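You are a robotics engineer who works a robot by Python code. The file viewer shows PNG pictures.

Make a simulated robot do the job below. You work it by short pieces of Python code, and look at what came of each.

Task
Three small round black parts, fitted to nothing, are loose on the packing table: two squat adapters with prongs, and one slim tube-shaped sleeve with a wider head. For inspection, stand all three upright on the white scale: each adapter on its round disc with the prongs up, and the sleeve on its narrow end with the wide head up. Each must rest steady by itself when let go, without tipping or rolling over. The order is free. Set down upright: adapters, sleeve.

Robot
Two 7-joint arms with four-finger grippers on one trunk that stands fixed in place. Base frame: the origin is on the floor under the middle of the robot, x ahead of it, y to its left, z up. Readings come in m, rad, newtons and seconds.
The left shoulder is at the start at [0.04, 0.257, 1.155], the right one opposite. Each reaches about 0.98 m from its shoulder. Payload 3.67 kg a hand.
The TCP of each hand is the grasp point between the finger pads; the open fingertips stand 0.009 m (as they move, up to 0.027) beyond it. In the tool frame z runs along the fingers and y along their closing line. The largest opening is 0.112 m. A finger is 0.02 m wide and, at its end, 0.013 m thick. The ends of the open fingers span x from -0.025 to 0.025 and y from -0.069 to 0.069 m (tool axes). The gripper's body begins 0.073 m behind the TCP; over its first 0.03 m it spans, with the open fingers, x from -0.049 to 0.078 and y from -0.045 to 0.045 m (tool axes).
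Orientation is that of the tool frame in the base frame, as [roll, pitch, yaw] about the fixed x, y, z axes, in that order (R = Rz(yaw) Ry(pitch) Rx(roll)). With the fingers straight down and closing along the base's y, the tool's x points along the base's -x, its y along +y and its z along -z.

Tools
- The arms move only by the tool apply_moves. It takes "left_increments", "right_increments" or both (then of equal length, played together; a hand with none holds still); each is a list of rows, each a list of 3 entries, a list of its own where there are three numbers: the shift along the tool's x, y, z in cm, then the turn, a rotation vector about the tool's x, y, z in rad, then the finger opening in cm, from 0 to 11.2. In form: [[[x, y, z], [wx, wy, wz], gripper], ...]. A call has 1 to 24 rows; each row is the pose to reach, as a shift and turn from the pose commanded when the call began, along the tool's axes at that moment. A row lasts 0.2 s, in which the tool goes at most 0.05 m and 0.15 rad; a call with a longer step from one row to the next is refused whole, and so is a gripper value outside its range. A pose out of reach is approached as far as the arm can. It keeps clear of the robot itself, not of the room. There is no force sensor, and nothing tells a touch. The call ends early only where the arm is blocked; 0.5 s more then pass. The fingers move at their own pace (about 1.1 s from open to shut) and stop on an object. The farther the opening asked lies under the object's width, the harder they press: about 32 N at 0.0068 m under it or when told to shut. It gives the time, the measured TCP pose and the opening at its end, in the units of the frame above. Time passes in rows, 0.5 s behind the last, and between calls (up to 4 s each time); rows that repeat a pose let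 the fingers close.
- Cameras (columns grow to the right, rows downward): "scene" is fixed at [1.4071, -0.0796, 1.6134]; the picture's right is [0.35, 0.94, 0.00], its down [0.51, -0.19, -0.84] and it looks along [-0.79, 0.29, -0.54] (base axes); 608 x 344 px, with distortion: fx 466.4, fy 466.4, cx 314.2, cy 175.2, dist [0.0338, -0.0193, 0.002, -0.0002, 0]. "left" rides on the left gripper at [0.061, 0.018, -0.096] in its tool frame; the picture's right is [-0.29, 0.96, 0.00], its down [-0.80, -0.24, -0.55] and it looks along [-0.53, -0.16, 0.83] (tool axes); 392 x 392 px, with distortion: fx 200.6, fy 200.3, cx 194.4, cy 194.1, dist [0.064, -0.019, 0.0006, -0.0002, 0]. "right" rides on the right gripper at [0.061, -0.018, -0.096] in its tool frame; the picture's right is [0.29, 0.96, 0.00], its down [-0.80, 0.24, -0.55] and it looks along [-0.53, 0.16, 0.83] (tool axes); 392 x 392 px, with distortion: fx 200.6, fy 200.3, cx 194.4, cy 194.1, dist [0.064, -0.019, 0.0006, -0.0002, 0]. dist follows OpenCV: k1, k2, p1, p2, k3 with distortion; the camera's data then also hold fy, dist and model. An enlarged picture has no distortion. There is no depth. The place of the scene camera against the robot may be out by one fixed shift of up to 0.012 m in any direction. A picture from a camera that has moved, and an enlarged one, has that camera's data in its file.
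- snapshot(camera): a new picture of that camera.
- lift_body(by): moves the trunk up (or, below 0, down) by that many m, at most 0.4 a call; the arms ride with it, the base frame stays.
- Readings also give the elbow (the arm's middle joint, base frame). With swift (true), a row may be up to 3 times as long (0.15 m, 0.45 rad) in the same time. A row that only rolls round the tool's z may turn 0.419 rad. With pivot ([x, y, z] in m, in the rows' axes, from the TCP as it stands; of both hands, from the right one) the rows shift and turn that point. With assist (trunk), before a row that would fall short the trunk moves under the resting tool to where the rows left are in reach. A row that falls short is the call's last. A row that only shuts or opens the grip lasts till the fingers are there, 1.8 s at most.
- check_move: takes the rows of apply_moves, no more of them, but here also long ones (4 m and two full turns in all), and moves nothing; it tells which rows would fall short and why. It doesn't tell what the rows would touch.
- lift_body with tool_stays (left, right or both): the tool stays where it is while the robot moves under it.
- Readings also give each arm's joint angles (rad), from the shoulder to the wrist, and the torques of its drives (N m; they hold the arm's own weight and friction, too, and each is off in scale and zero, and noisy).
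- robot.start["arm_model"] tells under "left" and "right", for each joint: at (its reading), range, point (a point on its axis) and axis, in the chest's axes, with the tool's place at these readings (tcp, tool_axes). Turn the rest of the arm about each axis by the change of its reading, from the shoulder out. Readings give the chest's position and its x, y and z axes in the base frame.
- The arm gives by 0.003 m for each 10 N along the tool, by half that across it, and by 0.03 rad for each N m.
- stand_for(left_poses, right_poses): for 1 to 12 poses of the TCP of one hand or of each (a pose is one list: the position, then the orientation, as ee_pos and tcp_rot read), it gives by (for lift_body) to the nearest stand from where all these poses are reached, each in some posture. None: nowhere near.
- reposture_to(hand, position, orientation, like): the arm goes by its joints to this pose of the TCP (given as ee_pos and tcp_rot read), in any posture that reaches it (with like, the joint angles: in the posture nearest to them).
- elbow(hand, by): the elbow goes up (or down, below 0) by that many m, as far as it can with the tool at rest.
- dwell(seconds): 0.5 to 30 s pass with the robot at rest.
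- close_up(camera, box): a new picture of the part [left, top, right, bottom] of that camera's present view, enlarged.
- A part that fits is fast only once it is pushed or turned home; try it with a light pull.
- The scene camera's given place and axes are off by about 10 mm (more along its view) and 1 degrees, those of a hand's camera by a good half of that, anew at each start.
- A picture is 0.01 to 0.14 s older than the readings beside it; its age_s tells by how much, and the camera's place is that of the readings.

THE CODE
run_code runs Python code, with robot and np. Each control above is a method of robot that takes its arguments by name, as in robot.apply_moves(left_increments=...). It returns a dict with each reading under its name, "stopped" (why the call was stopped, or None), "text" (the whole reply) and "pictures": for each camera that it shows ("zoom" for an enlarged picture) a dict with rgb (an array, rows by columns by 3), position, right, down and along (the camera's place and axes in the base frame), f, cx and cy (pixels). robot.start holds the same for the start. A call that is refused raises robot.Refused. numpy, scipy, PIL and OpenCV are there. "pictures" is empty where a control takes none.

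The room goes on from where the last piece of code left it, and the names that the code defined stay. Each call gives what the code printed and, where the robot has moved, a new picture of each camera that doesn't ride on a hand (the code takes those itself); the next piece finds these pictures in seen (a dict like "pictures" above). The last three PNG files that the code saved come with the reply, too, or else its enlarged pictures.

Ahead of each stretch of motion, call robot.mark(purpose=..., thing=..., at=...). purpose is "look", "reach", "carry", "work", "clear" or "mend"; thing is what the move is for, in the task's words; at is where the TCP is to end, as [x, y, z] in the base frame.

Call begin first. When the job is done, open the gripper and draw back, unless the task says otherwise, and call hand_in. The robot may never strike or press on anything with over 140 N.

Request:
begin()

```text
The code runs in /workdir/runs/start0.
t: 0.0
left_ee_pos: [0.4623, 0.5113, 1.0943]
left_tcp_rot: [-3.141, -0.003, 3.141]
left_finger_gap: 0.1119
left_joint angles: [1.086, 1.449, -0.649, 1.817, 1.621, -2.007, 0.353]
left_joint torques: [13.78, 8.38, 11.33, -0.08, 0.0, -0.04, -0.06]
left_elbow: [0.1064, 0.603, 1.1452]
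right_ee_pos: [0.4278, 0.0425, 1.1253]
right_tcp_rot: [-3.139, -0.001, 3.14]
right_finger_gap: 0.1123
right_joint angles: [1.88, 0.349, -1.407, 1.787, -1.225, 1.763, -1.646]
right_joint torques: [21.73, 1.08, 11.72, -3.34, 0.05, 0.03, -0.11]
right_elbow: [0.3649, -0.3467, 1.2625]
trunk travel left (down, up): [-0.275, 0.239]
chest position: [0.0046, 0.0024, 1.1541]
chest axes: [[1.0, 0.0002, -0.004], [-0.0002, 1.0, -0.0021], [0.004, 0.0021, 1.0]]
at 0 s; pictures: scene
```

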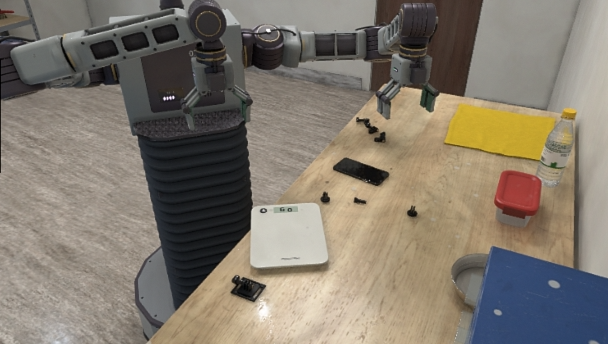

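```python
from PIL import Image
import json
print(robot.start.keys())
print(robot.start['text'])
print(robot.start['arm_model'])
p=robot.start['pictures']['scene']
print({k:v for k,v in p.items() if k!='rgb'})
z=robot.close_up(camera='scene',box=[300,170,440,240])
print(z['text'])
Image.fromarray(z['pictures']['zoom']['rgb']).save('z1.png')
l=robot.snapshot(camera='left'); r=robot.snapshot(camera='right')
Image.fromarray(l['pictures']['left']['rgb']).resize((784,784),Image.LANCZOS).save('l.png')
Image.fromarray(r['pictures']['right']['rgb']).resize((784,784),Image.LANCZOS).save('r.png')
print(r['text'])
print({k:v for k,v in r['pictures']['right'].items() if k!='rgb'})
```

```text
dict_keys(['stopped', 'text', 't', 'left_ee_pos', 'left_tcp_rot', 'left_finger_gap', 'left_joint angles', 'left_joint torques', 'left_elbow', 'right_ee_pos', 'right_tcp_rot', 'right_finger_gap', 'right_joint angles', 'right_joint torques', 'right_elbow', 'trunk travel left (down, up)', 'chest position', 'chest axes', 'pictures', 'arm_model'])
t: 0.0
left_ee_pos: [0.4623, 0.5113, 1.0943]
left_tcp_rot: [-3.141, -0.003, 3.141]
left_finger_gap: 0.1119
left_joint angles: [1.086, 1.449, -0.649, 1.817, 1.621, -2.007, 0.353]
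left_joint torques: [13.78, 8.38, 11.33, -0.08, 0.0, -0.04, -0.06]
left_elbow: [0.1064, 0.603, 1.1452]
right_ee_pos: [0.4278, 0.0425, 1.1253]
right_tcp_rot: [-3.139, -0.001, 3.14]
right_finger_gap: 0.1123
right_joint angles: [1.88, 0.349, -1.407, 1.787, -1.225, 1.763, -1.646]
right_joint torques: [21.73, 1.08, 11.72, -3.34, 0.05, 0.03, -0.11]
right_elbow: [0.3649, -0.3467, 1.2625]
trunk travel left (down, up): [-0.275, 0.239]
chest position: [0.0046, 0.0024, 1.1541]
chest axes: [[1.0, 0.0002, -0.004], [-0.0002, 1.0, -0.0021], [0.004, 0.0021, 1.0]]
{'left': {'at': [1.0849, 1.44793, -0.64926, 1.81654, 1.62106, -2.008, 0.35256], 'range': [[-1.15192, 2.96706], [-0.40143, 2.56563], [-2.56563, 2.56563], [0.03491, 2.51327], [-2.86234, 2.86234], [-2.00713, 2.00713], [-3.00197, 3.00197]], 'point': [[0.0354, 0.1786, 0.0014], [0.0354, 0.2541, 0.0016], [0.0468, 0.3588, -0.0042], [0.1027, 0.6005, -0.0038], [0.2215, 0.5909, 0.0526], [0.4517, 0.5056, 0.1689], [0.4521, 0.5058, 0.1139]], 'axis': [[0.0, -1.0, -0.0021], [0.4635, -0.0019, 0.8861], [-0.1085, -0.9926, 0.0547], [0.4203, -0.0957, -0.9023], [-0.8474, 0.3141, -0.428], [-0.3451, -0.9385, -0.0056], [-0.0068, -0.0034, 1.0]], 'slides': [False, False, False, False, False, False, False], 'tcp': [0.4532, 0.5064, -0.0526], 'tool_axes': [[-1.0, -0.0002, -0.0068], [-0.0002, 1.0, 0.0034], [0.0068, 0.0034, -1.0]]}, 'right': {'at': [1.87955, 0.34907, -1.40604, 1.78774, -1.22592, 1.76208, -1.64567], 'range': [[-1.15192, 2.96706], [-0.40143, 2.56563], [-2.56563, 2.56563], [0.03491, 2.51327], [-2.86234, 2.86234], [-2.00713, 2.00713], [-3.00197, 3.00197]], 'point': [[0.0354, -0.1835, 0.0007], [0.0354, -0.259, 0.0005], [0.1297, -0.2951, 0.0309], [0.3584, -0.3495, 0.1104], [0.3977, -0.2287, 0.1461], [0.4172, 0.0371, 0.1987], [0.4176, 0.0372, 0.1437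]], 'axis': [[0.0, -1.0, -0.0021], [0.3077, 0.002, -0.9515], [0.8941, -0.3427, 0.2884], [-0.3569, -0.1561, 0.921], [0.0719, 0.9784, 0.1937], [-0.9972, 0.0746, -0.0068], [0.0071, 0.0031, -1.0]], 'slides': [False, False, False, False, False, False, False], 'tcp': [0.4188, 0.0378, -0.0228], 'tool_axes': [[-1.0, -0.0002, -0.0071], [-0.0002, 1.0, 0.0031], [0.0071, 0.0031, -1.0]]}}
{'position': array([ 1.4071, -0.0796,  1.6134]), 'right': array([0.3495, 0.9369, 0.    ]), 'down': array([ 0.5074, -0.1893, -0.8407]), 'along': array([-0.7876,  0.2938, -0.5416]), 'f': 466.4, 'cx': 314.2, 'cy': 175.2, 'fy': 466.4, 'dist': array([ 0.0338, -0.0193,  0.002 , -0.0002,  0.    ]), 'model': 'radial', 'age_s': 0.046}
4.35 times; it has an f, cx and cy of its own
taken
{'position': array([0.3672, 0.0242, 1.2235]), 'right': array([-2.881e-01,  9.576e-01, -8.000e-04]), 'down': array([0.7982, 0.2406, 0.5522]), 'along': array([ 0.529 ,  0.1584, -0.8337]), 'f': 200.6, 'cx': 194.4, 'cy': 194.1, 'fy': 200.3, 'dist': array([ 0.064 , -0.019 ,  0.0006, -0.0002,  0.    ]), 'model': 'radial', 'age_s': 0.032}
at 0 s; pictures: z1.png, l.png, r.png
```

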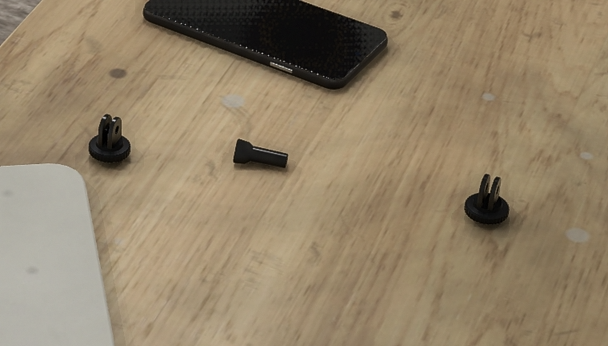

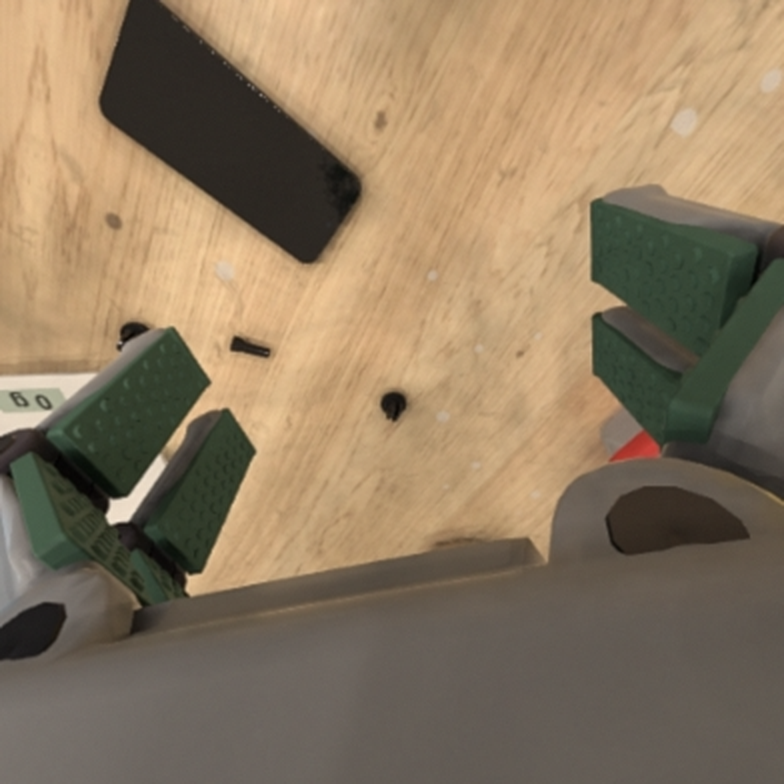

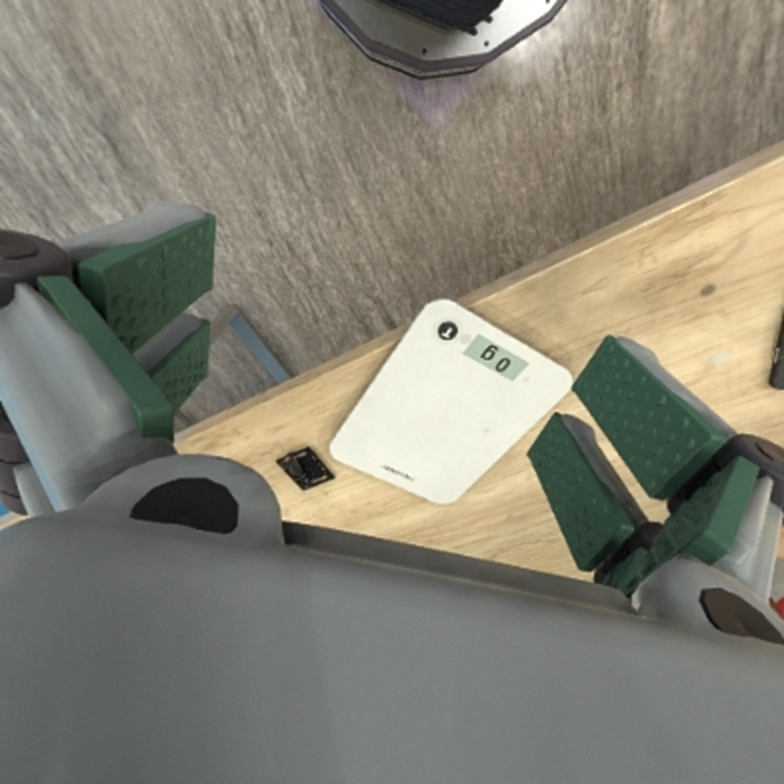

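```python
def zoom(cam,box):
    z=robot.close_up(camera=cam,box=box)
    return z['pictures']['zoom']
Z={}
Z['clu']=zoom('scene',[335,105,410,150])
Z['a1']=zoom('scene',[306,180,376,220])
Z['a2']=zoom('scene',[380,190,450,230])
Z['board']=zoom('scene',[215,260,290,305])
ims=[Z[k]['rgb'] for k in ['clu','a1','a2','board']]
print([i.shape for i in ims])
def tile(ims,nc=2):
    h=max(i.shape[0] for i in ims); w=max(i.shape[1] for i in ims)
    nr=(len(ims)+nc-1)//nc
    o=np.zeros((h*nr,w*nc,3),np.uint8)
    for k,i in enumerate(ims):
        o[(k//nc)*h:(k//nc)*h+i.shape[0],(k%nc)*w:(k%nc)*w+i.shape[1]]=i
    return o
Image.fromarray(tile(ims)).save('z1.png')
Z['l1']=zoom('left',[50,140,150,200])
Z['l2']=zoom('left',[165,170,230,235])
Image.fromarray(tile([Z['l1']['rgb'],Z['l2']['rgb']])).save('z2.png')
for k in Z: print(k,Z[k]['rgb'].shape,{a:b for a,b in Z[k].items() if a!='rgb'})
```

```text
[(346, 608, 3), (346, 608, 3), (346, 608, 3), (346, 608, 3)]
clu (346, 608, 3) {'position': array([ 1.4071, -0.0796,  1.6134]), 'right': array([0.3495, 0.9369, 0.    ]), 'down': array([ 0.5074, -0.1893, -0.8407]), 'along': array([-0.7876,  0.2938, -0.5416]), 'f': 3579.1, 'cx': -143.0, 'cy': 538.7, 'age_s': 0.046}
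a1 (346, 608, 3) {'position': array([ 1.4071, -0.0796,  1.6134]), 'right': array([0.3495, 0.9369, 0.    ]), 'down': array([ 0.5074, -0.1893, -0.8407]), 'along': array([-0.7876,  0.2938, -0.5416]), 'f': 4024.7, 'cx': 72.5, 'cy': -41.0, 'age_s': 0.046}
a2 (346, 608, 3) {'position': array([ 1.4071, -0.0796,  1.6134]), 'right': array([0.3495, 0.9369, 0.    ]), 'down': array([ 0.5074, -0.1893, -0.8407]), 'along': array([-0.7876,  0.2938, -0.5416]), 'f': 4032.9, 'cx': -565.8, 'cy': -127.3, 'age_s': 0.046}
board (346, 608, 3) {'position': array([ 1.4071, -0.0796,  1.6134]), 'right': array([0.3495, 0.9369, 0.    ]), 'down': array([ 0.5074, -0.1893, -0.8407]), 'along': array([-0.7876,  0.2938, -0.5416]), 'f': 3598.7, 'cx': 778.5, 'cy': -651.5, 'age_s': 0.046}
l1 (392, 392, 3) {'position': array([0.4006, 0.5286, 1.1921]), 'right': array([ 0.2883,  0.9575, -0.0013]), 'down': array([ 0.7973, -0.2393,  0.5541]), 'along': array([ 0.5304, -0.1607, -0.8324]), 'f': 814.7, 'cx': 570.8, 'cy': 293.3, 'age_s': 0.027}
l2 (392, 392, 3) {'position': array([0.4006, 0.5286, 1.1921]), 'right': array([ 0.2883,  0.9575, -0.0013]), 'down': array([ 0.7973, -0.2393,  0.5541]), 'along': array([ 0.5304, -0.1607, -0.8324]), 'f': 1210.3, 'cx': 177.3, 'cy': 145.5, 'age_s': 0.027}
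at 0 s; pictures: z1.png, z2.png
```

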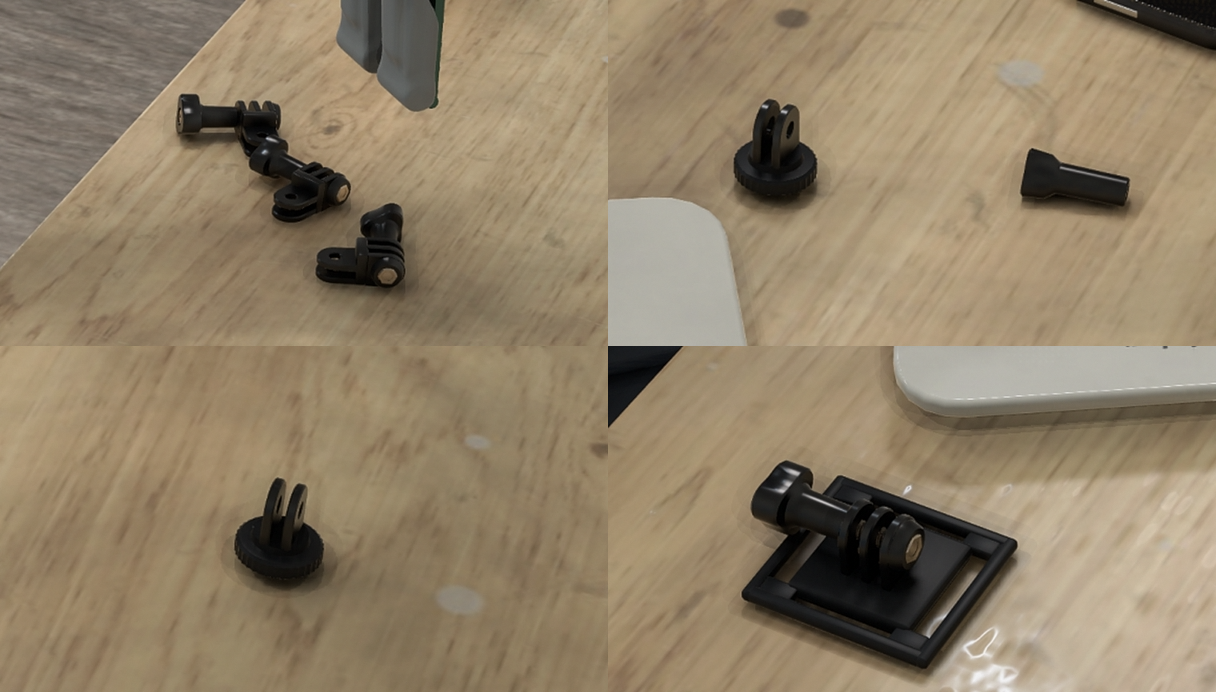

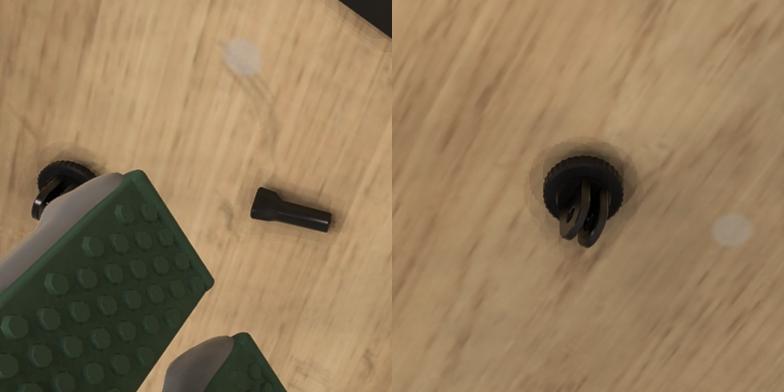

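```python
import cv2
from scipy.spatial.transform import Rotation as Rot
np.set_printoptions(precision=4,suppress=True)
def ray(p,u,v):
    if 'dist' in p and p.get('dist') is not None:
        K=np.array([[p['f'],0,p['cx']],[0,p.get('fy',p['f']),p['cy']],[0,0,1.]])
        x,y=cv2.undistortPoints(np.array([[[u,v]]],float),K,np.array(p['dist']))[0,0]
    else:
        x=(u-p['cx'])/p['f']; y=(v-p['cy'])/p['f']
    d=x*np.array(p['right'])+y*np.array(p['down'])+np.array(p['along'])
    return np.array(p['position']),d/np.linalg.norm(d)
def onz(p,u,v,z):
    o,d=ray(p,u,v); return o+d*(z-o[2])/d[2]
def tri(*obs):
    A=np.zeros((3,3));b=np.zeros(3);rs=[]
    for p,u,v in obs:
        o,d=ray(p,u,v); M=np.eye(3)-np.outer(d,d); A+=M;b+=M@o;rs.append((o,M))
    X=np.linalg.solve(A,b)
    return X,[round(float(np.linalg.norm(M@(X-o))),4) for o,M in rs]
def proj(p,X):
    X=np.atleast_2d(X)-p['position']
    c=np.stack([X@p['right'],X@p['down'],X@p['along']],1)
    if 'dist' in p and p.get('dist') is not None:
        K=np.array([[p['f'],0,p['cx']],[0,p.get('fy',p['f']),p['cy']],[0,0,1.]])
        return cv2.projectPoints(c,np.zeros(3),np.zeros(3),K,np.array(p['dist']))[0][:,0]
    return np.stack([c[:,0]/c[:,2]*p['f']+p['cx'],c[:,1]/c[:,2]*p['f']+p['cy']],1)
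S0=robot.start['pictures']['scene']; L0=l['pictures']['left']; R0=r['pictures']['right']
print('spot1',tri((Z['a1'],413,73),(Z['l1'],241,56)))
print('spot2',tri((Z['a2'],459,254),(Z['l2'],340,230)))
print('sleeve head',tri((Z['a1'],421,174),(Z['l1'],253,203)))
print('sleeve tip',tri((Z['a1'],521,191),(Z['l1'],331,222)))
print('brown spot',tri((Z['a1'],184,18),(L0,113/2,221/2),(R0,709/2,289/2)))
print('brown spot LR',tri((L0,113/2,221/2),(R0,709/2,289/2)))
print('spot1 LR',tri((Z['l1'],241,56),(R0,718/2,358/2)))
Z['sc']=zoom('scene',[235,190,345,280]); Z['rsc']=zoom('right',[155,135,295,275])
Image.fromarray(tile([Z['sc']['rgb'],Z['rsc']['rgb']])).save('z1.png')
Z['r2']=zoom('right',[310,110,390,190])
Image.fromarray(Z['r2']['rgb']).save('z2.png')
```

```text
spot1 (array([0.4568, 0.3871, 0.893 ]), [0.003, 0.003])
spot2 (array([0.6448, 0.5151, 0.8867]), [0.0061, 0.0061])
sleeve head (array([0.5114, 0.364 , 0.8965]), [0.0036, 0.0036])
sleeve tip (array([0.529 , 0.3894, 0.8952]), [0.0033, 0.0033])
brown spot (array([0.4058, 0.3265, 0.8878]), [0.0081, 0.0008, 0.0081])
brown spot LR (array([0.4065, 0.3218, 0.8812]), [0.0013, 0.0013])
spot1 LR (array([0.4598, 0.3779, 0.88  ]), [0.0021, 0.0021])
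at 0 s; pictures: z1.png, z2.png
```

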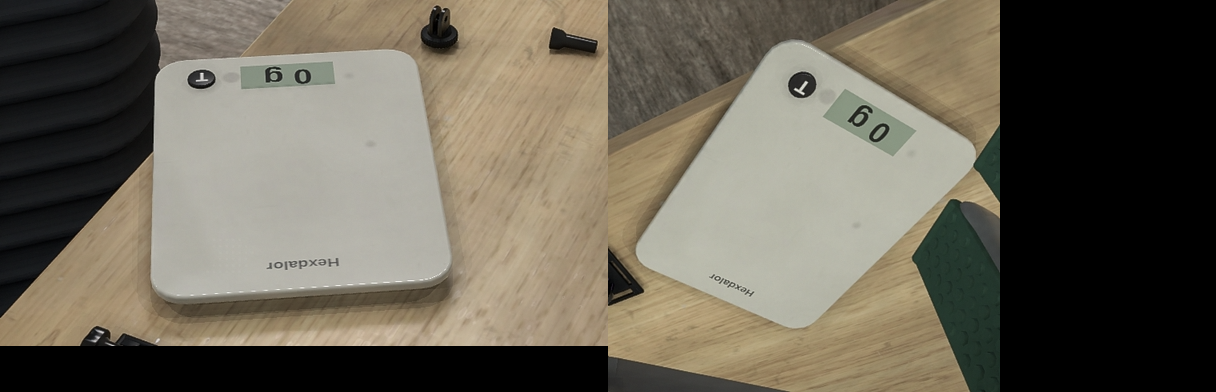

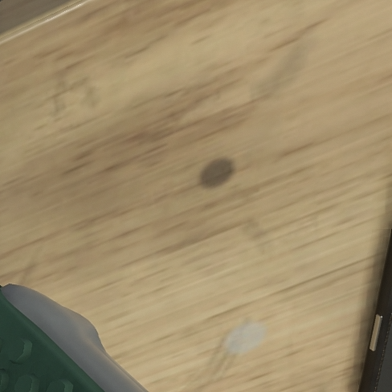

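```python
Z['fl']=zoom('left',[20,150,150,280]); Z['fr']=zoom('left',[270,85,392,207])
Z['gl']=zoom('scene',[360,45,460,125]); Z['gr']=zoom('scene',[170,50,270,135])
Image.fromarray(tile([Z['fl']['rgb'],Z['fr']['rgb']])).resize((1568,784),Image.LANCZOS).save('z1.png')
Image.fromarray(tile([Z['gl']['rgb'],Z['gr']['rgb']])).save('z2.png')
Z['a1b']=zoom('scene',[310,188,342,206]); Z['a2b']=zoom('scene',[396,202,428,220]); Z['sb']=zoom('scene',[345,192,375,209]); Z['sl']=zoom('left',[110,158,140,188])
def bright(a,g=0.55): return (255*(a/255.)**g).astype(np.uint8)
Image.fromarray(bright(tile([Z[k]['rgb'] for k in ['a1b','a2b','sb','sl']]))).save('z3.png')
for k in ['fl','fr','gl','gr','a1b','a2b','sb','sl']: print(k,Z[k]['f'],Z[k]['rgb'].shape)
```

```text
fl 611.1 (392, 392, 3)
fr 656.8 (392, 392, 3)
gl 2018.6 (346, 608, 3)
gr 1898.1 (346, 608, 3)
a1b 7304.1 (346, 608, 3)
a2b 7304.1 (346, 608, 3)
sb 7304.1 (346, 608, 3)
sl 2636.0 (392, 392, 3)
at 0 s; pictures: z1.png, z2.png, z3.png
```

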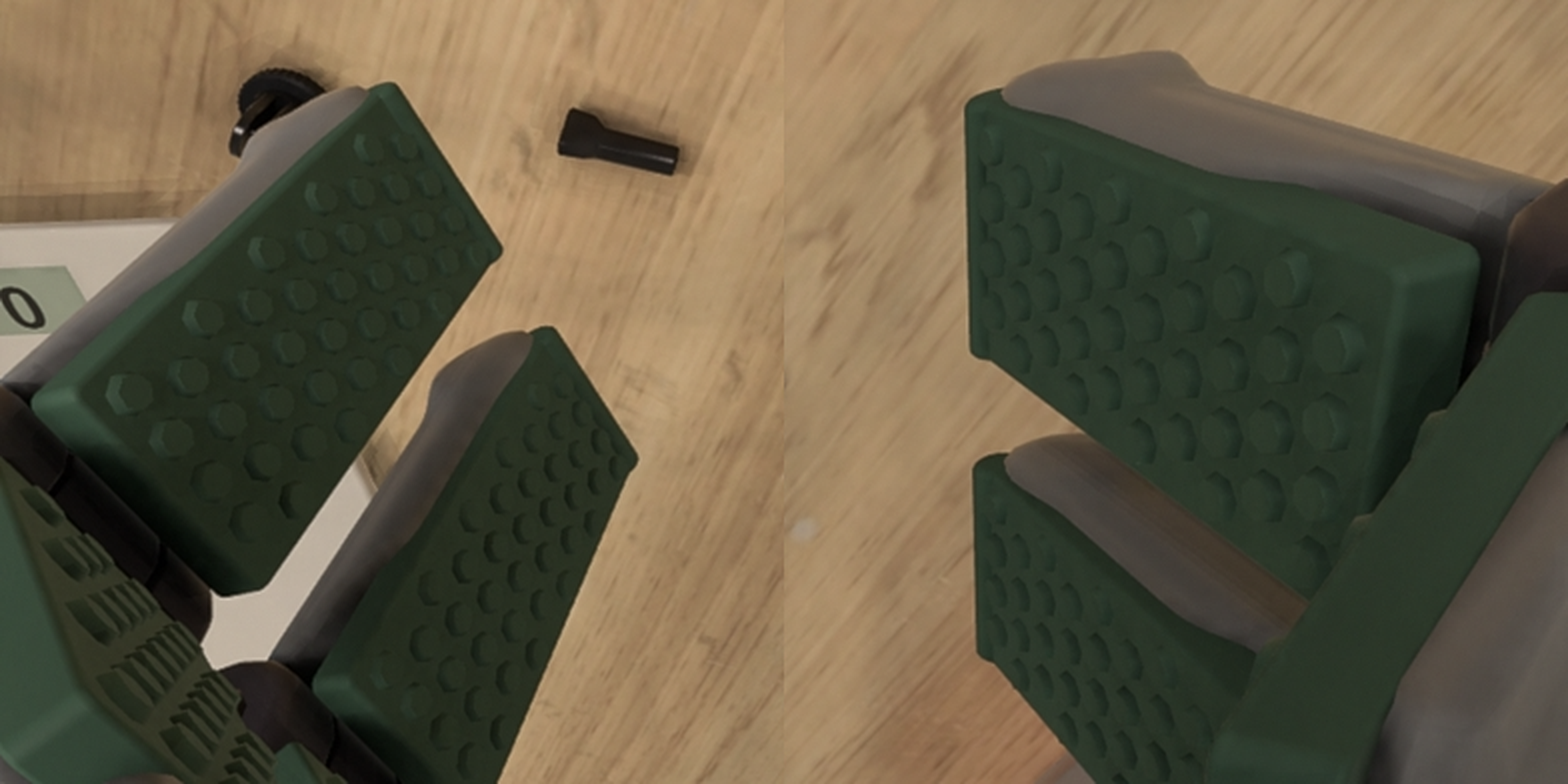

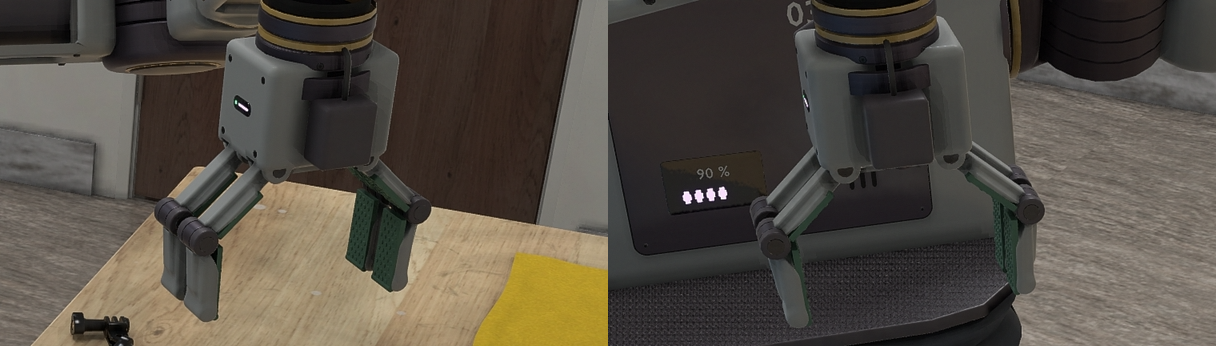

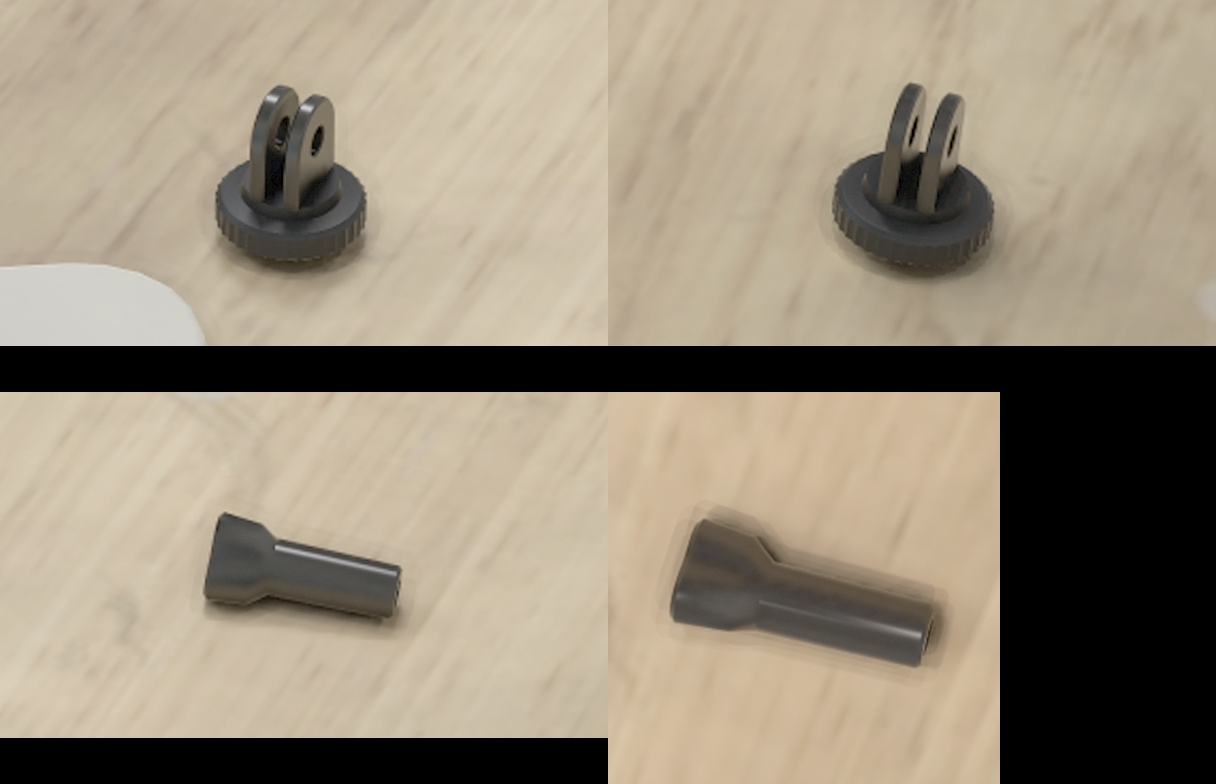

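```python
def Rm(rpy): return Rot.from_euler('xyz',rpy).as_matrix()
st=robot.start
Rt=Rm(st['left_tcp_rot']); pt=np.array(st['left_ee_pos'])
print('cam in tool',Rt.T@(L0['position']-pt), Rt.T@L0['right'],Rt.T@L0['down'],Rt.T@L0['along'])
def tool_on_y(p,u,v,y,Rt,pt):
    o,d=ray(p,u,v); o=Rt.T@(o-pt); d=Rt.T@d
    return o+d*(y-o[1])/d[1]
cl=[(396,85),(503,252),(552,328),(639,458)]; cr=[(182,103),(187,355),(190,465),(193,655)]
for u,v in cl: print(tool_on_y(Z['fl'],u/2,v/2,-0.056,Rt,pt))
for u,v in cr: print(tool_on_y(Z['fr'],u/2,v/2,0.056,Rt,pt))
zt=0.881
print('a2',onz(Z['l2'],583-392,190,zt+0.005),'a1',onz(Z['l1'],66,183,zt+0.005))
h=onz(Z['sl'],688-608,570-392,zt+0.006); t=onz(Z['sl'],928-608,635-392,zt+0.004)
print(h,t,np.linalg.norm(h-t),np.degrees(np.arctan2(*(t-h)[1::-1])))
print('scale T',tri((Z['sc'],201,78),(Z['rsc'],802-608,85)))
print('scale spot',tri((Z['sc'],370,144),(Z['rsc'],856-608,225)))
print('lcd',tri((Z['sc'],332,62),(Z['rsc'],915-608,131)))
for u,v in [(785,30),(984,150),(803,335),(628,255)]: print(onz(Z['rsc'],u-608,v,0.9))
# table edge
for u,v in [(780,142),(500,280),(180,435)]: print('edge',onz(R0,u/2,v/2+6,zt))
```

```text
cam in tool [ 0.062   0.0172 -0.0976] [-0.2877  0.9577 -0.0001] [-0.7958 -0.2392 -0.5563] [-0.533  -0.1599  0.8309]
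[ 0.0313 -0.056   0.0091]
[ 0.0115 -0.056   0.0089]
[ 0.0013 -0.056   0.0088]
[-0.0189 -0.056   0.0092]
[0.0331 0.056  0.0025]
[0.0141 0.056  0.0028]
[0.0044 0.056  0.0027]
[-0.015   0.056   0.0031]
a2 [0.6128 0.4688 0.886 ] a1 [0.4829 0.285  0.886 ]
[0.5133 0.3564 0.887 ] [0.5318 0.381  0.885 ] 0.03081774181769664 53.011230062263984
scale T (array([0.4953, 0.1203, 0.9116]), [0.0057, 0.0057])
scale spot (array([0.5911, 0.2013, 0.9056]), [0.0065, 0.0065])
lcd (array([0.5064, 0.2048, 0.908 ]), [0.0072, 0.0072])
[0.469 0.095 0.9  ]
[0.5088 0.2524 0.9   ]
[0.7178 0.204  0.9   ]
[0.671  0.0422 0.9   ]
edge [0.3118 0.2985 0.881 ]
edge [0.4592 0.1535 0.881 ]
edge [ 0.7269 -0.1107  0.881 ]
at 0 s; pictures: none, as the robot has not moved
```

```python
import time
def tiles(cam,boxes): return [zoom(cam,b) for b in boxes]
def grid(x0,y0,x1,y1,nx,ny):
    xs=np.linspace(x0,x1,nx+1); ys=np.linspace(y0,y1,ny+1)
    return [[int(xs[i]),int(ys[j]),int(xs[i+1]),int(ys[j+1])] for i in range(nx) for j in range(ny)]
t0=time.time()
V={}
def pose(s,h): return np.array(s[h+'_ee_pos']),Rm(s[h+'_tcp_rot'])
V['L0']=dict(cam='left',tiles=tiles('left',grid(0,0,392,294,4,3)),pose=pose(st,'left'))
V['R0']=dict(cam='right',tiles=tiles('right',grid(98,49,392,294,3,3)),pose=pose(st,'right'))
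V['S0']=dict(cam='scene',tiles=tiles('scene',grid(200,110,520,344,3,4)),pose=None)
print(time.time()-t0)
for k in ['L0','R0']:
    print([ (t['position'],t['along']) for t in V[k]['tiles'][:2]])
Z['rfl']=zoom('right',[0,85,122,207]); Z['rfr']=zoom('right',[250,155,380,285])
Image.fromarray(bright(tile([Z['rfl']['rgb'],Z['rfr']['rgb']]),0.7)).resize((1568,784),Image.LANCZOS).save('z1.png')
```

```text
15.124175786972046
[(array([0.4006, 0.5286, 1.1921]), array([ 0.5304, -0.1607, -0.8324])), (array([0.4006, 0.5286, 1.1921]), array([ 0.5304, -0.1607, -0.8324]))]
[(array([0.3672, 0.0242, 1.2235]), array([ 0.529 ,  0.1584, -0.8337])), (array([0.3672, 0.0242, 1.2235]), array([ 0.529 ,  0.1584, -0.8337]))]
at 0 s; pictures: z1.png
```

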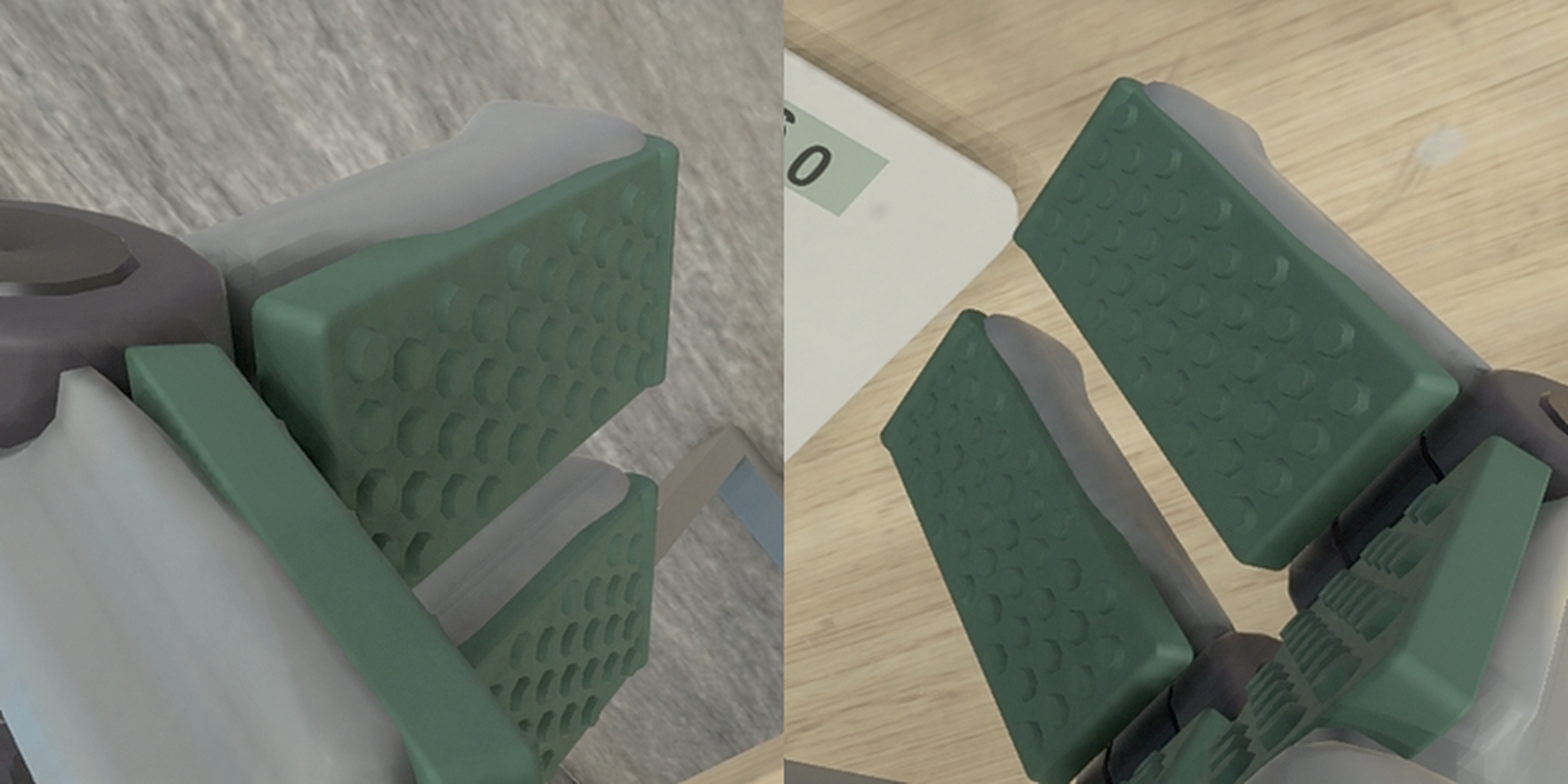

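```python
from scipy.optimize import least_squares
def camR(p):
    R=np.stack([p['right'],p['down'],p['along']],1); U,_,Vt=np.linalg.svd(R); return U@Vt
DEL={'left':np.zeros(6),'right':np.zeros(6),'scene':np.zeros(6)}
def corr(p,cam,D=None):
    d=(D or DEL)[cam]; R=camR(p); q=dict(p)
    q['position']=np.array(p['position'])+R@d[:3]; R2=R@Rot.from_rotvec(d[3:]).as_matrix()
    q['right'],q['down'],q['along']=R2[:,0],R2[:,1],R2[:,2]; return q
def ortho(v,z,box,res=0.0005):
    xs=np.arange(box[0],box[1],res); ys=np.arange(box[2],box[3],res)
    X,Y=np.meshgrid(xs,ys,indexing='ij'); P=np.stack([X.ravel(),Y.ravel(),np.full(X.size,z)],1)
    out=np.zeros(X.shape+(3,),np.uint8); m=np.zeros(X.shape,bool)
    for t in v['tiles']:
        q=corr(t,v['cam']); uv=proj(q,P).reshape(X.shape+(2,)).astype(np.float32)
        front=((P-q['position'])@q['along']).reshape(X.shape)>0.01
        H,W=t['rgb'].shape[:2]
        ok=(uv[...,0]>=0)&(uv[...,0]<=W-1)&(uv[...,1]>=0)&(uv[...,1]<=H-1)&front&~m
        im=cv2.remap(t['rgb'],uv[...,0],uv[...,1],cv2.INTER_LINEAR)
        out[ok]=im[ok]; m|=ok
    return out,m
box=(0.28,0.80,0.0,0.70)
O={k:ortho(V[k],0.882,box,0.001) for k in V}
Image.fromarray(tile([O[k][0] for k in V],2)).save('z1.png')
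for h,P in (('left',L0),('right',R0)):
    p_,R_=pose(st,h); print(h,R_.T@(P['position']-p_),R_.T@camR(P))
```

```text
left [ 0.062   0.0172 -0.0976] [[-0.2877 -0.7958 -0.5329]
 [ 0.9577 -0.2392 -0.1599]
 [-0.0002 -0.5564  0.8309]]
right [ 0.0607 -0.0187 -0.0981] [[ 0.2896 -0.7973 -0.5296]
 [ 0.9571  0.2404  0.1614]
 [-0.0014 -0.5536  0.8328]]
at 0 s; pictures: z1.png
```

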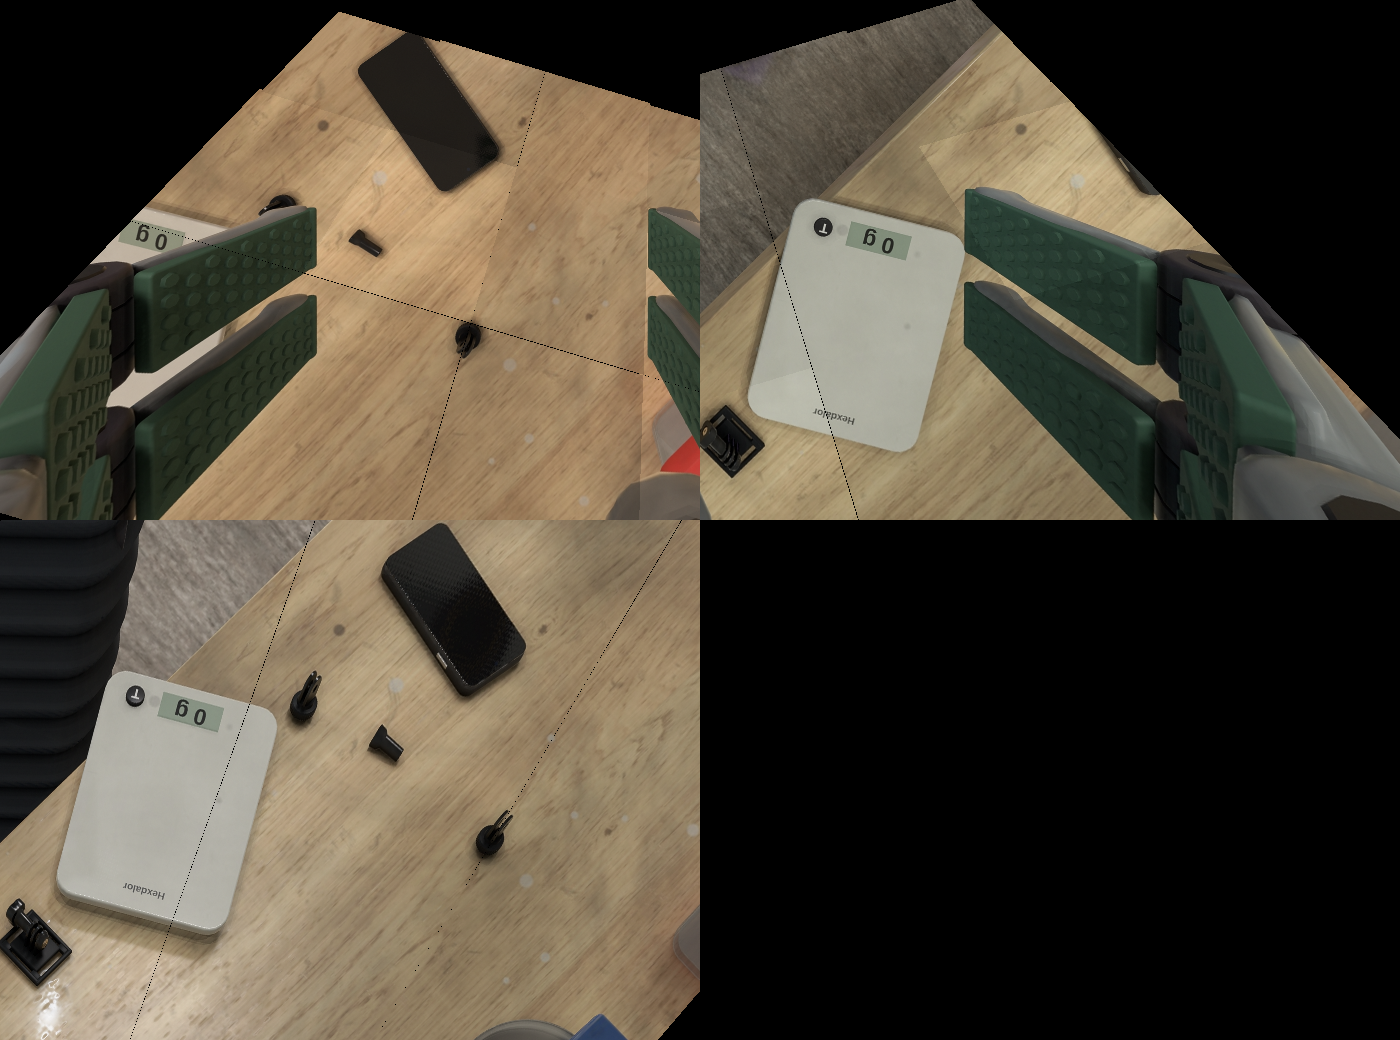

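```python
from scipy import ndimage as ndi
def woodmask(im,m):
    f=cv2.GaussianBlur(im,(0,0),1.5).astype(float)
    w=(f[...,0]>f[...,2]*1.13)&(f[...,0]>85)&(f[...,0]>=f[...,1])&(f[...,1]>0.65*f[...,0])&(f[...,1]>1.08*f[...,2])
    w=ndi.binary_closing(w&m,iterations=2)
    lab,n=ndi.label(~w); 
    # fill small pale holes (paint spots)
    for i,sl in enumerate(ndi.find_objects(lab)):
        reg=lab[sl]==i+1
        if reg.sum()<900 and f[sl][reg].mean()>90: w[sl][reg]=True
    return ndi.binary_erosion(w,iterations=6)
def hp(im,m):
    g=np.log(im.astype(np.float32).mean(2)+5); mf=m.astype(np.float32)
    a=cv2.GaussianBlur(g*mf,(0,0),1.0)/(cv2.GaussianBlur(mf,(0,0),1.0)+1e-4)
    b=cv2.GaussianBlur(g*mf,(0,0),6)/(cv2.GaussianBlur(mf,(0,0),6)+1e-4)
    return np.clip(a-b,-.12,.12)
def match(va,vb,z,box,res=0.0005,hw=24,srch=60,step=24,thr=0.55,maskf=woodmask):
    A,ma=ortho(V[va],z,box,res); B,mb=ortho(V[vb],z,box,res)
    wa=maskf(A,ma); wb=maskf(B,mb); a=hp(A,ma); b=hp(B,mb); out=[]
    for i in range(hw+srch,a.shape[0]-hw-srch,step):
        for j in range(hw+srch,a.shape[1]-hw-srch,step):
            if not wa[i-hw:i+hw+1,j-hw:j+hw+1].all() or not wb[i,j]: continue
            c=cv2.matchTemplate(b[i-hw-srch:i+hw+srch+1,j-hw-srch:j+hw+srch+1],a[i-hw:i+hw+1,j-hw:j+hw+1],cv2.TM_CCOEFF_NORMED)
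            k=np.unravel_index(c.argmax(),c.shape)
            if c[k]<thr or min(k)<1 or max(k)>2*srch-1: continue
            y0,x0=k; n=c[y0-1:y0+2,x0-1:x0+2]
            g=np.array([n[2,1]-n[0,1],n[1,2]-n[1,0]])/2
            Hh=np.array([[n[2,1]+n[0,1]-2*n[1,1],(n[2,2]+n[0,0]-n[0,2]-n[2,0])/4],[0,n[1,2]+n[1,0]-2*n[1,1]]]); Hh[1,0]=Hh[0,1]
            if np.linalg.det(Hh)<=0: continue
            d=np.array(k)-srch-np.linalg.solve(Hh,g)
            ii,jj=int(round(i+d[0])),int(round(j+d[1]))
            if not wb[max(ii-hw,0):ii+hw+1,max(jj-hw,0):jj+hw+1].all(): continue
            Pa=np.array([box[0]+i*res,box[2]+j*res,z]); Pb=Pa+np.array([d[0],d[1],0])*res
            out.append((va,nrm(va,Pa),vb,nrm(vb,Pb),Pb-Pa))
    return out
def nrm(v,P):
    q=corr(V[v]['tiles'][0],V[v]['cam']); c=camR(q).T@(P-q['position']); return c/c[2]
def pixn(p,u,v): return np.array([(u-p['cx'])/p['f'],(v-p['cy'])/p['f'],1.])
box=(0.25,0.90,0.0,0.80)
M={}
M['L0S0']=match('L0','S0',0.882,box); M['R0S0']=match('R0','S0',0.882,box); M['L0R0']=match('L0','R0',0.882,box)
for k in M: 
    d=np.array([m[4] for m in M[k]]); print(k,len(d),np.median(d,0),d.std(0))
xs4=[0.025,0.005,-0.005,-0.025]
FING=[]
for (u,v),x in zip(cl,xs4): FING.append(('L0',pixn(Z['fl'],u/2,v/2),np.array([x,-0.056,0.009])))
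for (u,v),x in zip(cr,xs4): FING.append(('L0',pixn(Z['fr'],u/2,v/2),np.array([x,0.056,0.009])))
for (u,v),x in zip([(679,148),(664,381),(658,484),(648,665)],xs4): FING.append(('R0',pixn(Z['rfl'],u/2,v/2),np.array([x,-0.056,0.009])))
for (u,v),x in zip([(1120-784,79),(1013-784,237),(965-784,312),(880-784,438)],xs4): FING.append(('R0',pixn(Z['rfr'],u/2,v/2),np.array([x,0.056,0.009])))
SC=[('S0',pixn(Z['sc'],370,144),'R0',pixn(Z['rsc'],856-608,225)),('S0',pixn(Z['sc'],332,62),'R0',pixn(Z['rsc'],915-608,131)),('S0',pixn(Z['sc'],349,75),'R0',pixn(Z['rsc'],911-608,153)),('S0',pixn(Z['sc'],231,77),'R0',pixn(Z['rsc'],827-608,96))]
def vpose(v,D):
    q=corr(V[v]['tiles'][0],V[v]['cam'],D); return q['position'],camR(q)
def unpack(x): return {'left':x[:6],'right':x[6:12],'scene':x[12:18]},x[18],x[19]
def res_(x,MM):
    D,zt,zs=unpack(x); P={v:vpose(v,D) for v in V}; r=[]
    def hit(v,n,z):
        o,R=P[v]; d=n@R.T; return o+d*((z-o[2])/d[:,2])[:,None]
    for k,ms in MM.items():
        if not ms: continue
        w=min(1,np.sqrt(30/len(ms)))
        r.append((hit(ms[0][0],np.array([m[1] for m in ms]),zt)-hit(ms[0][2],np.array([m[3] for m in ms]),zt))[:,:2].ravel()/0.0004*w)
    for m in SC: r.append((hit(m[0],m[1][None],zs)-hit(m[2],m[3][None],zs))[0,:2]/0.0005)
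    for v,n,X in FING:
        p_,R_=V[v]['pose']; o,R=P[v]; c=R.T@(p_+R_@X-o); r.append((c/c[2]-n)[:2]*c[2]/0.0004)
    for c,sp,sr in (('left',0.006,0.01),('right',0.006,0.01),('scene',0.012,0.017)):
        r.append(D[c][:3]/sp); r.append(D[c][3:]/sr)
    return np.concatenate(r)
x0=np.r_[np.zeros(18),0.882,0.9]
sol=least_squares(res_,x0,args=(M,),loss='soft_l1',x_scale=0.005)
D,zt,zs=unpack(sol.x); print(D,zt,zs,np.median(np.abs(sol.fun)))
print(np.sqrt(np.diag(np.linalg.inv(sol.jac.T@sol.jac))))
```

```text
L0S0 970 [-0.0055  0.0162  0.    ] [0.0049 0.0045 0.    ]
R0S0 274 [-0.0063  0.0155  0.    ] [0.0076 0.0042 0.    ]
L0R0 249 [ 0.0017 -0.0028  0.    ] [0.0049 0.0051 0.    ]
{'left': array([ 0.0006,  0.0041,  0.0061, -0.0062,  0.0009, -0.0016]), 'right': array([-0.002 ,  0.0025, -0.    , -0.005 , -0.0084, -0.0065]), 'scene': array([-0.0003,  0.0157,  0.0033, -0.0037, -0.0067, -0.0115])} 0.8776245698594609 0.895724986347265 0.06326522016261585
[0.0002 0.0002 0.0003 0.0005 0.0009 0.0008 0.0002 0.0002 0.0003 0.0007
 0.0009 0.0006 0.0011 0.0009 0.0012 0.0005 0.0009 0.0005 0.0004 0.0004]
at 0 s; pictures: none, as the robot has not moved
```

```python
DEL.update(D)
box=(0.25,0.90,0.0,0.80)
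for k in M: M[k]=match(k[:2],k[2:],zt,box,srch=8)
sol=least_squares(res_,sol.x,args=(M,),loss='soft_l1',x_scale=0.005)
D,zt,zs=unpack(sol.x); DEL.update(D); print(D,zt,zs,{k:len(M[k]) for k in M})
cS=lambda k:corr(Z[k],'scene'); cL=lambda k:corr(Z[k],'left'); cR=lambda k:corr(Z[k],'right')
def adapter_pts(c,z0,az):
    # wire model: disc r 12.4, prongs
    th=np.linspace(0,2*np.pi,60); L=[]
    for zz in (0.001,0.006): L.append(np.c_[c[0]+0.0124*np.cos(th),c[1]+0.0124*np.sin(th),np.full(60,z0+zz)])
    e=np.array([np.cos(az),np.sin(az),0]); n=np.array([-e[1],e[0],0]); t=np.linspace(0,np.pi,20)
    prof=np.vstack([[0.0075,0.009],np.c_[0.0075*np.cos(t),0.0195+0.0075*np.sin(t)],[-0.0075,0.009]])
    for s in (-0.0046,-0.0016,0.0016,0.0046): L.append(np.array([c[0],c[1],z0])+s*n+prof[:,:1]*e+prof[:,1:]*np.array([0,0,1]))
    return L
def draw(p,Ls,sc=2,g=0.6,col=(255,0,0)):
    im=cv2.resize(bright(p['rgb'],g),None,fx=sc,fy=sc,interpolation=cv2.INTER_CUBIC)
    for L in Ls:
        uv=(proj(p,L)+0.5)*sc-0.5
        cv2.polylines(im,[(uv*16).astype(np.int32)],False,col,1,cv2.LINE_AA,4)
    return im
A2=tri((cL('l2'),583-392,189),(cS('a2b'),913-608,208)); print(A2)
A1=onz(cS('a1b'),291,207,zt+0.0035); print(A1)
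A2=onz(cL('l2'),583-392,189,zt+0.0035); print(A2)
ims=[draw(cS('a1b'),adapter_pts(A1,zt,np.radians(-47)))[100:600,300:900],draw(cS('a2b'),adapter_pts(A2,zt,np.radians(-45)))[100:600,300:900],draw(cL('l1'),adapter_pts(A1,zt,np.radians(-47)),4)[500:1000,0:600],draw(cL('l2'),adapter_pts(A2,zt,np.radians(-45)),4)[530:1030,470:1070]]
Image.fromarray(tile(ims)).save('z1.png')
print(tri((cL('sl'),688-608,570-392),(cS('sb'),214,556-392)),tri((cL('sl'),928-608,635-392),(cS('sb'),397,591-392)))
```

```text
{'left': array([ 0.0006,  0.0041,  0.0061, -0.0065,  0.0013, -0.0019]), 'right': array([-0.0019,  0.0025, -0.0001, -0.0053, -0.0089, -0.0066]), 'scene': array([ 0.0003,  0.0162,  0.0024, -0.0036, -0.0072, -0.0117])} 0.8774124954058952 0.8954730699027373 {'L0S0': 1000, 'R0S0': 307, 'L0R0': 236}
(array([0.6225, 0.4671, 0.8826]), [0.0001, 0.0001])
[0.4929 0.2838 0.8809]
[0.6237 0.4667 0.8809]
(array([0.5231, 0.3533, 0.8827]), [0.0, 0.0]) (array([0.5412, 0.3786, 0.8819]), [0.0001, 0.0001])
at 0 s; pictures: z1.png
```

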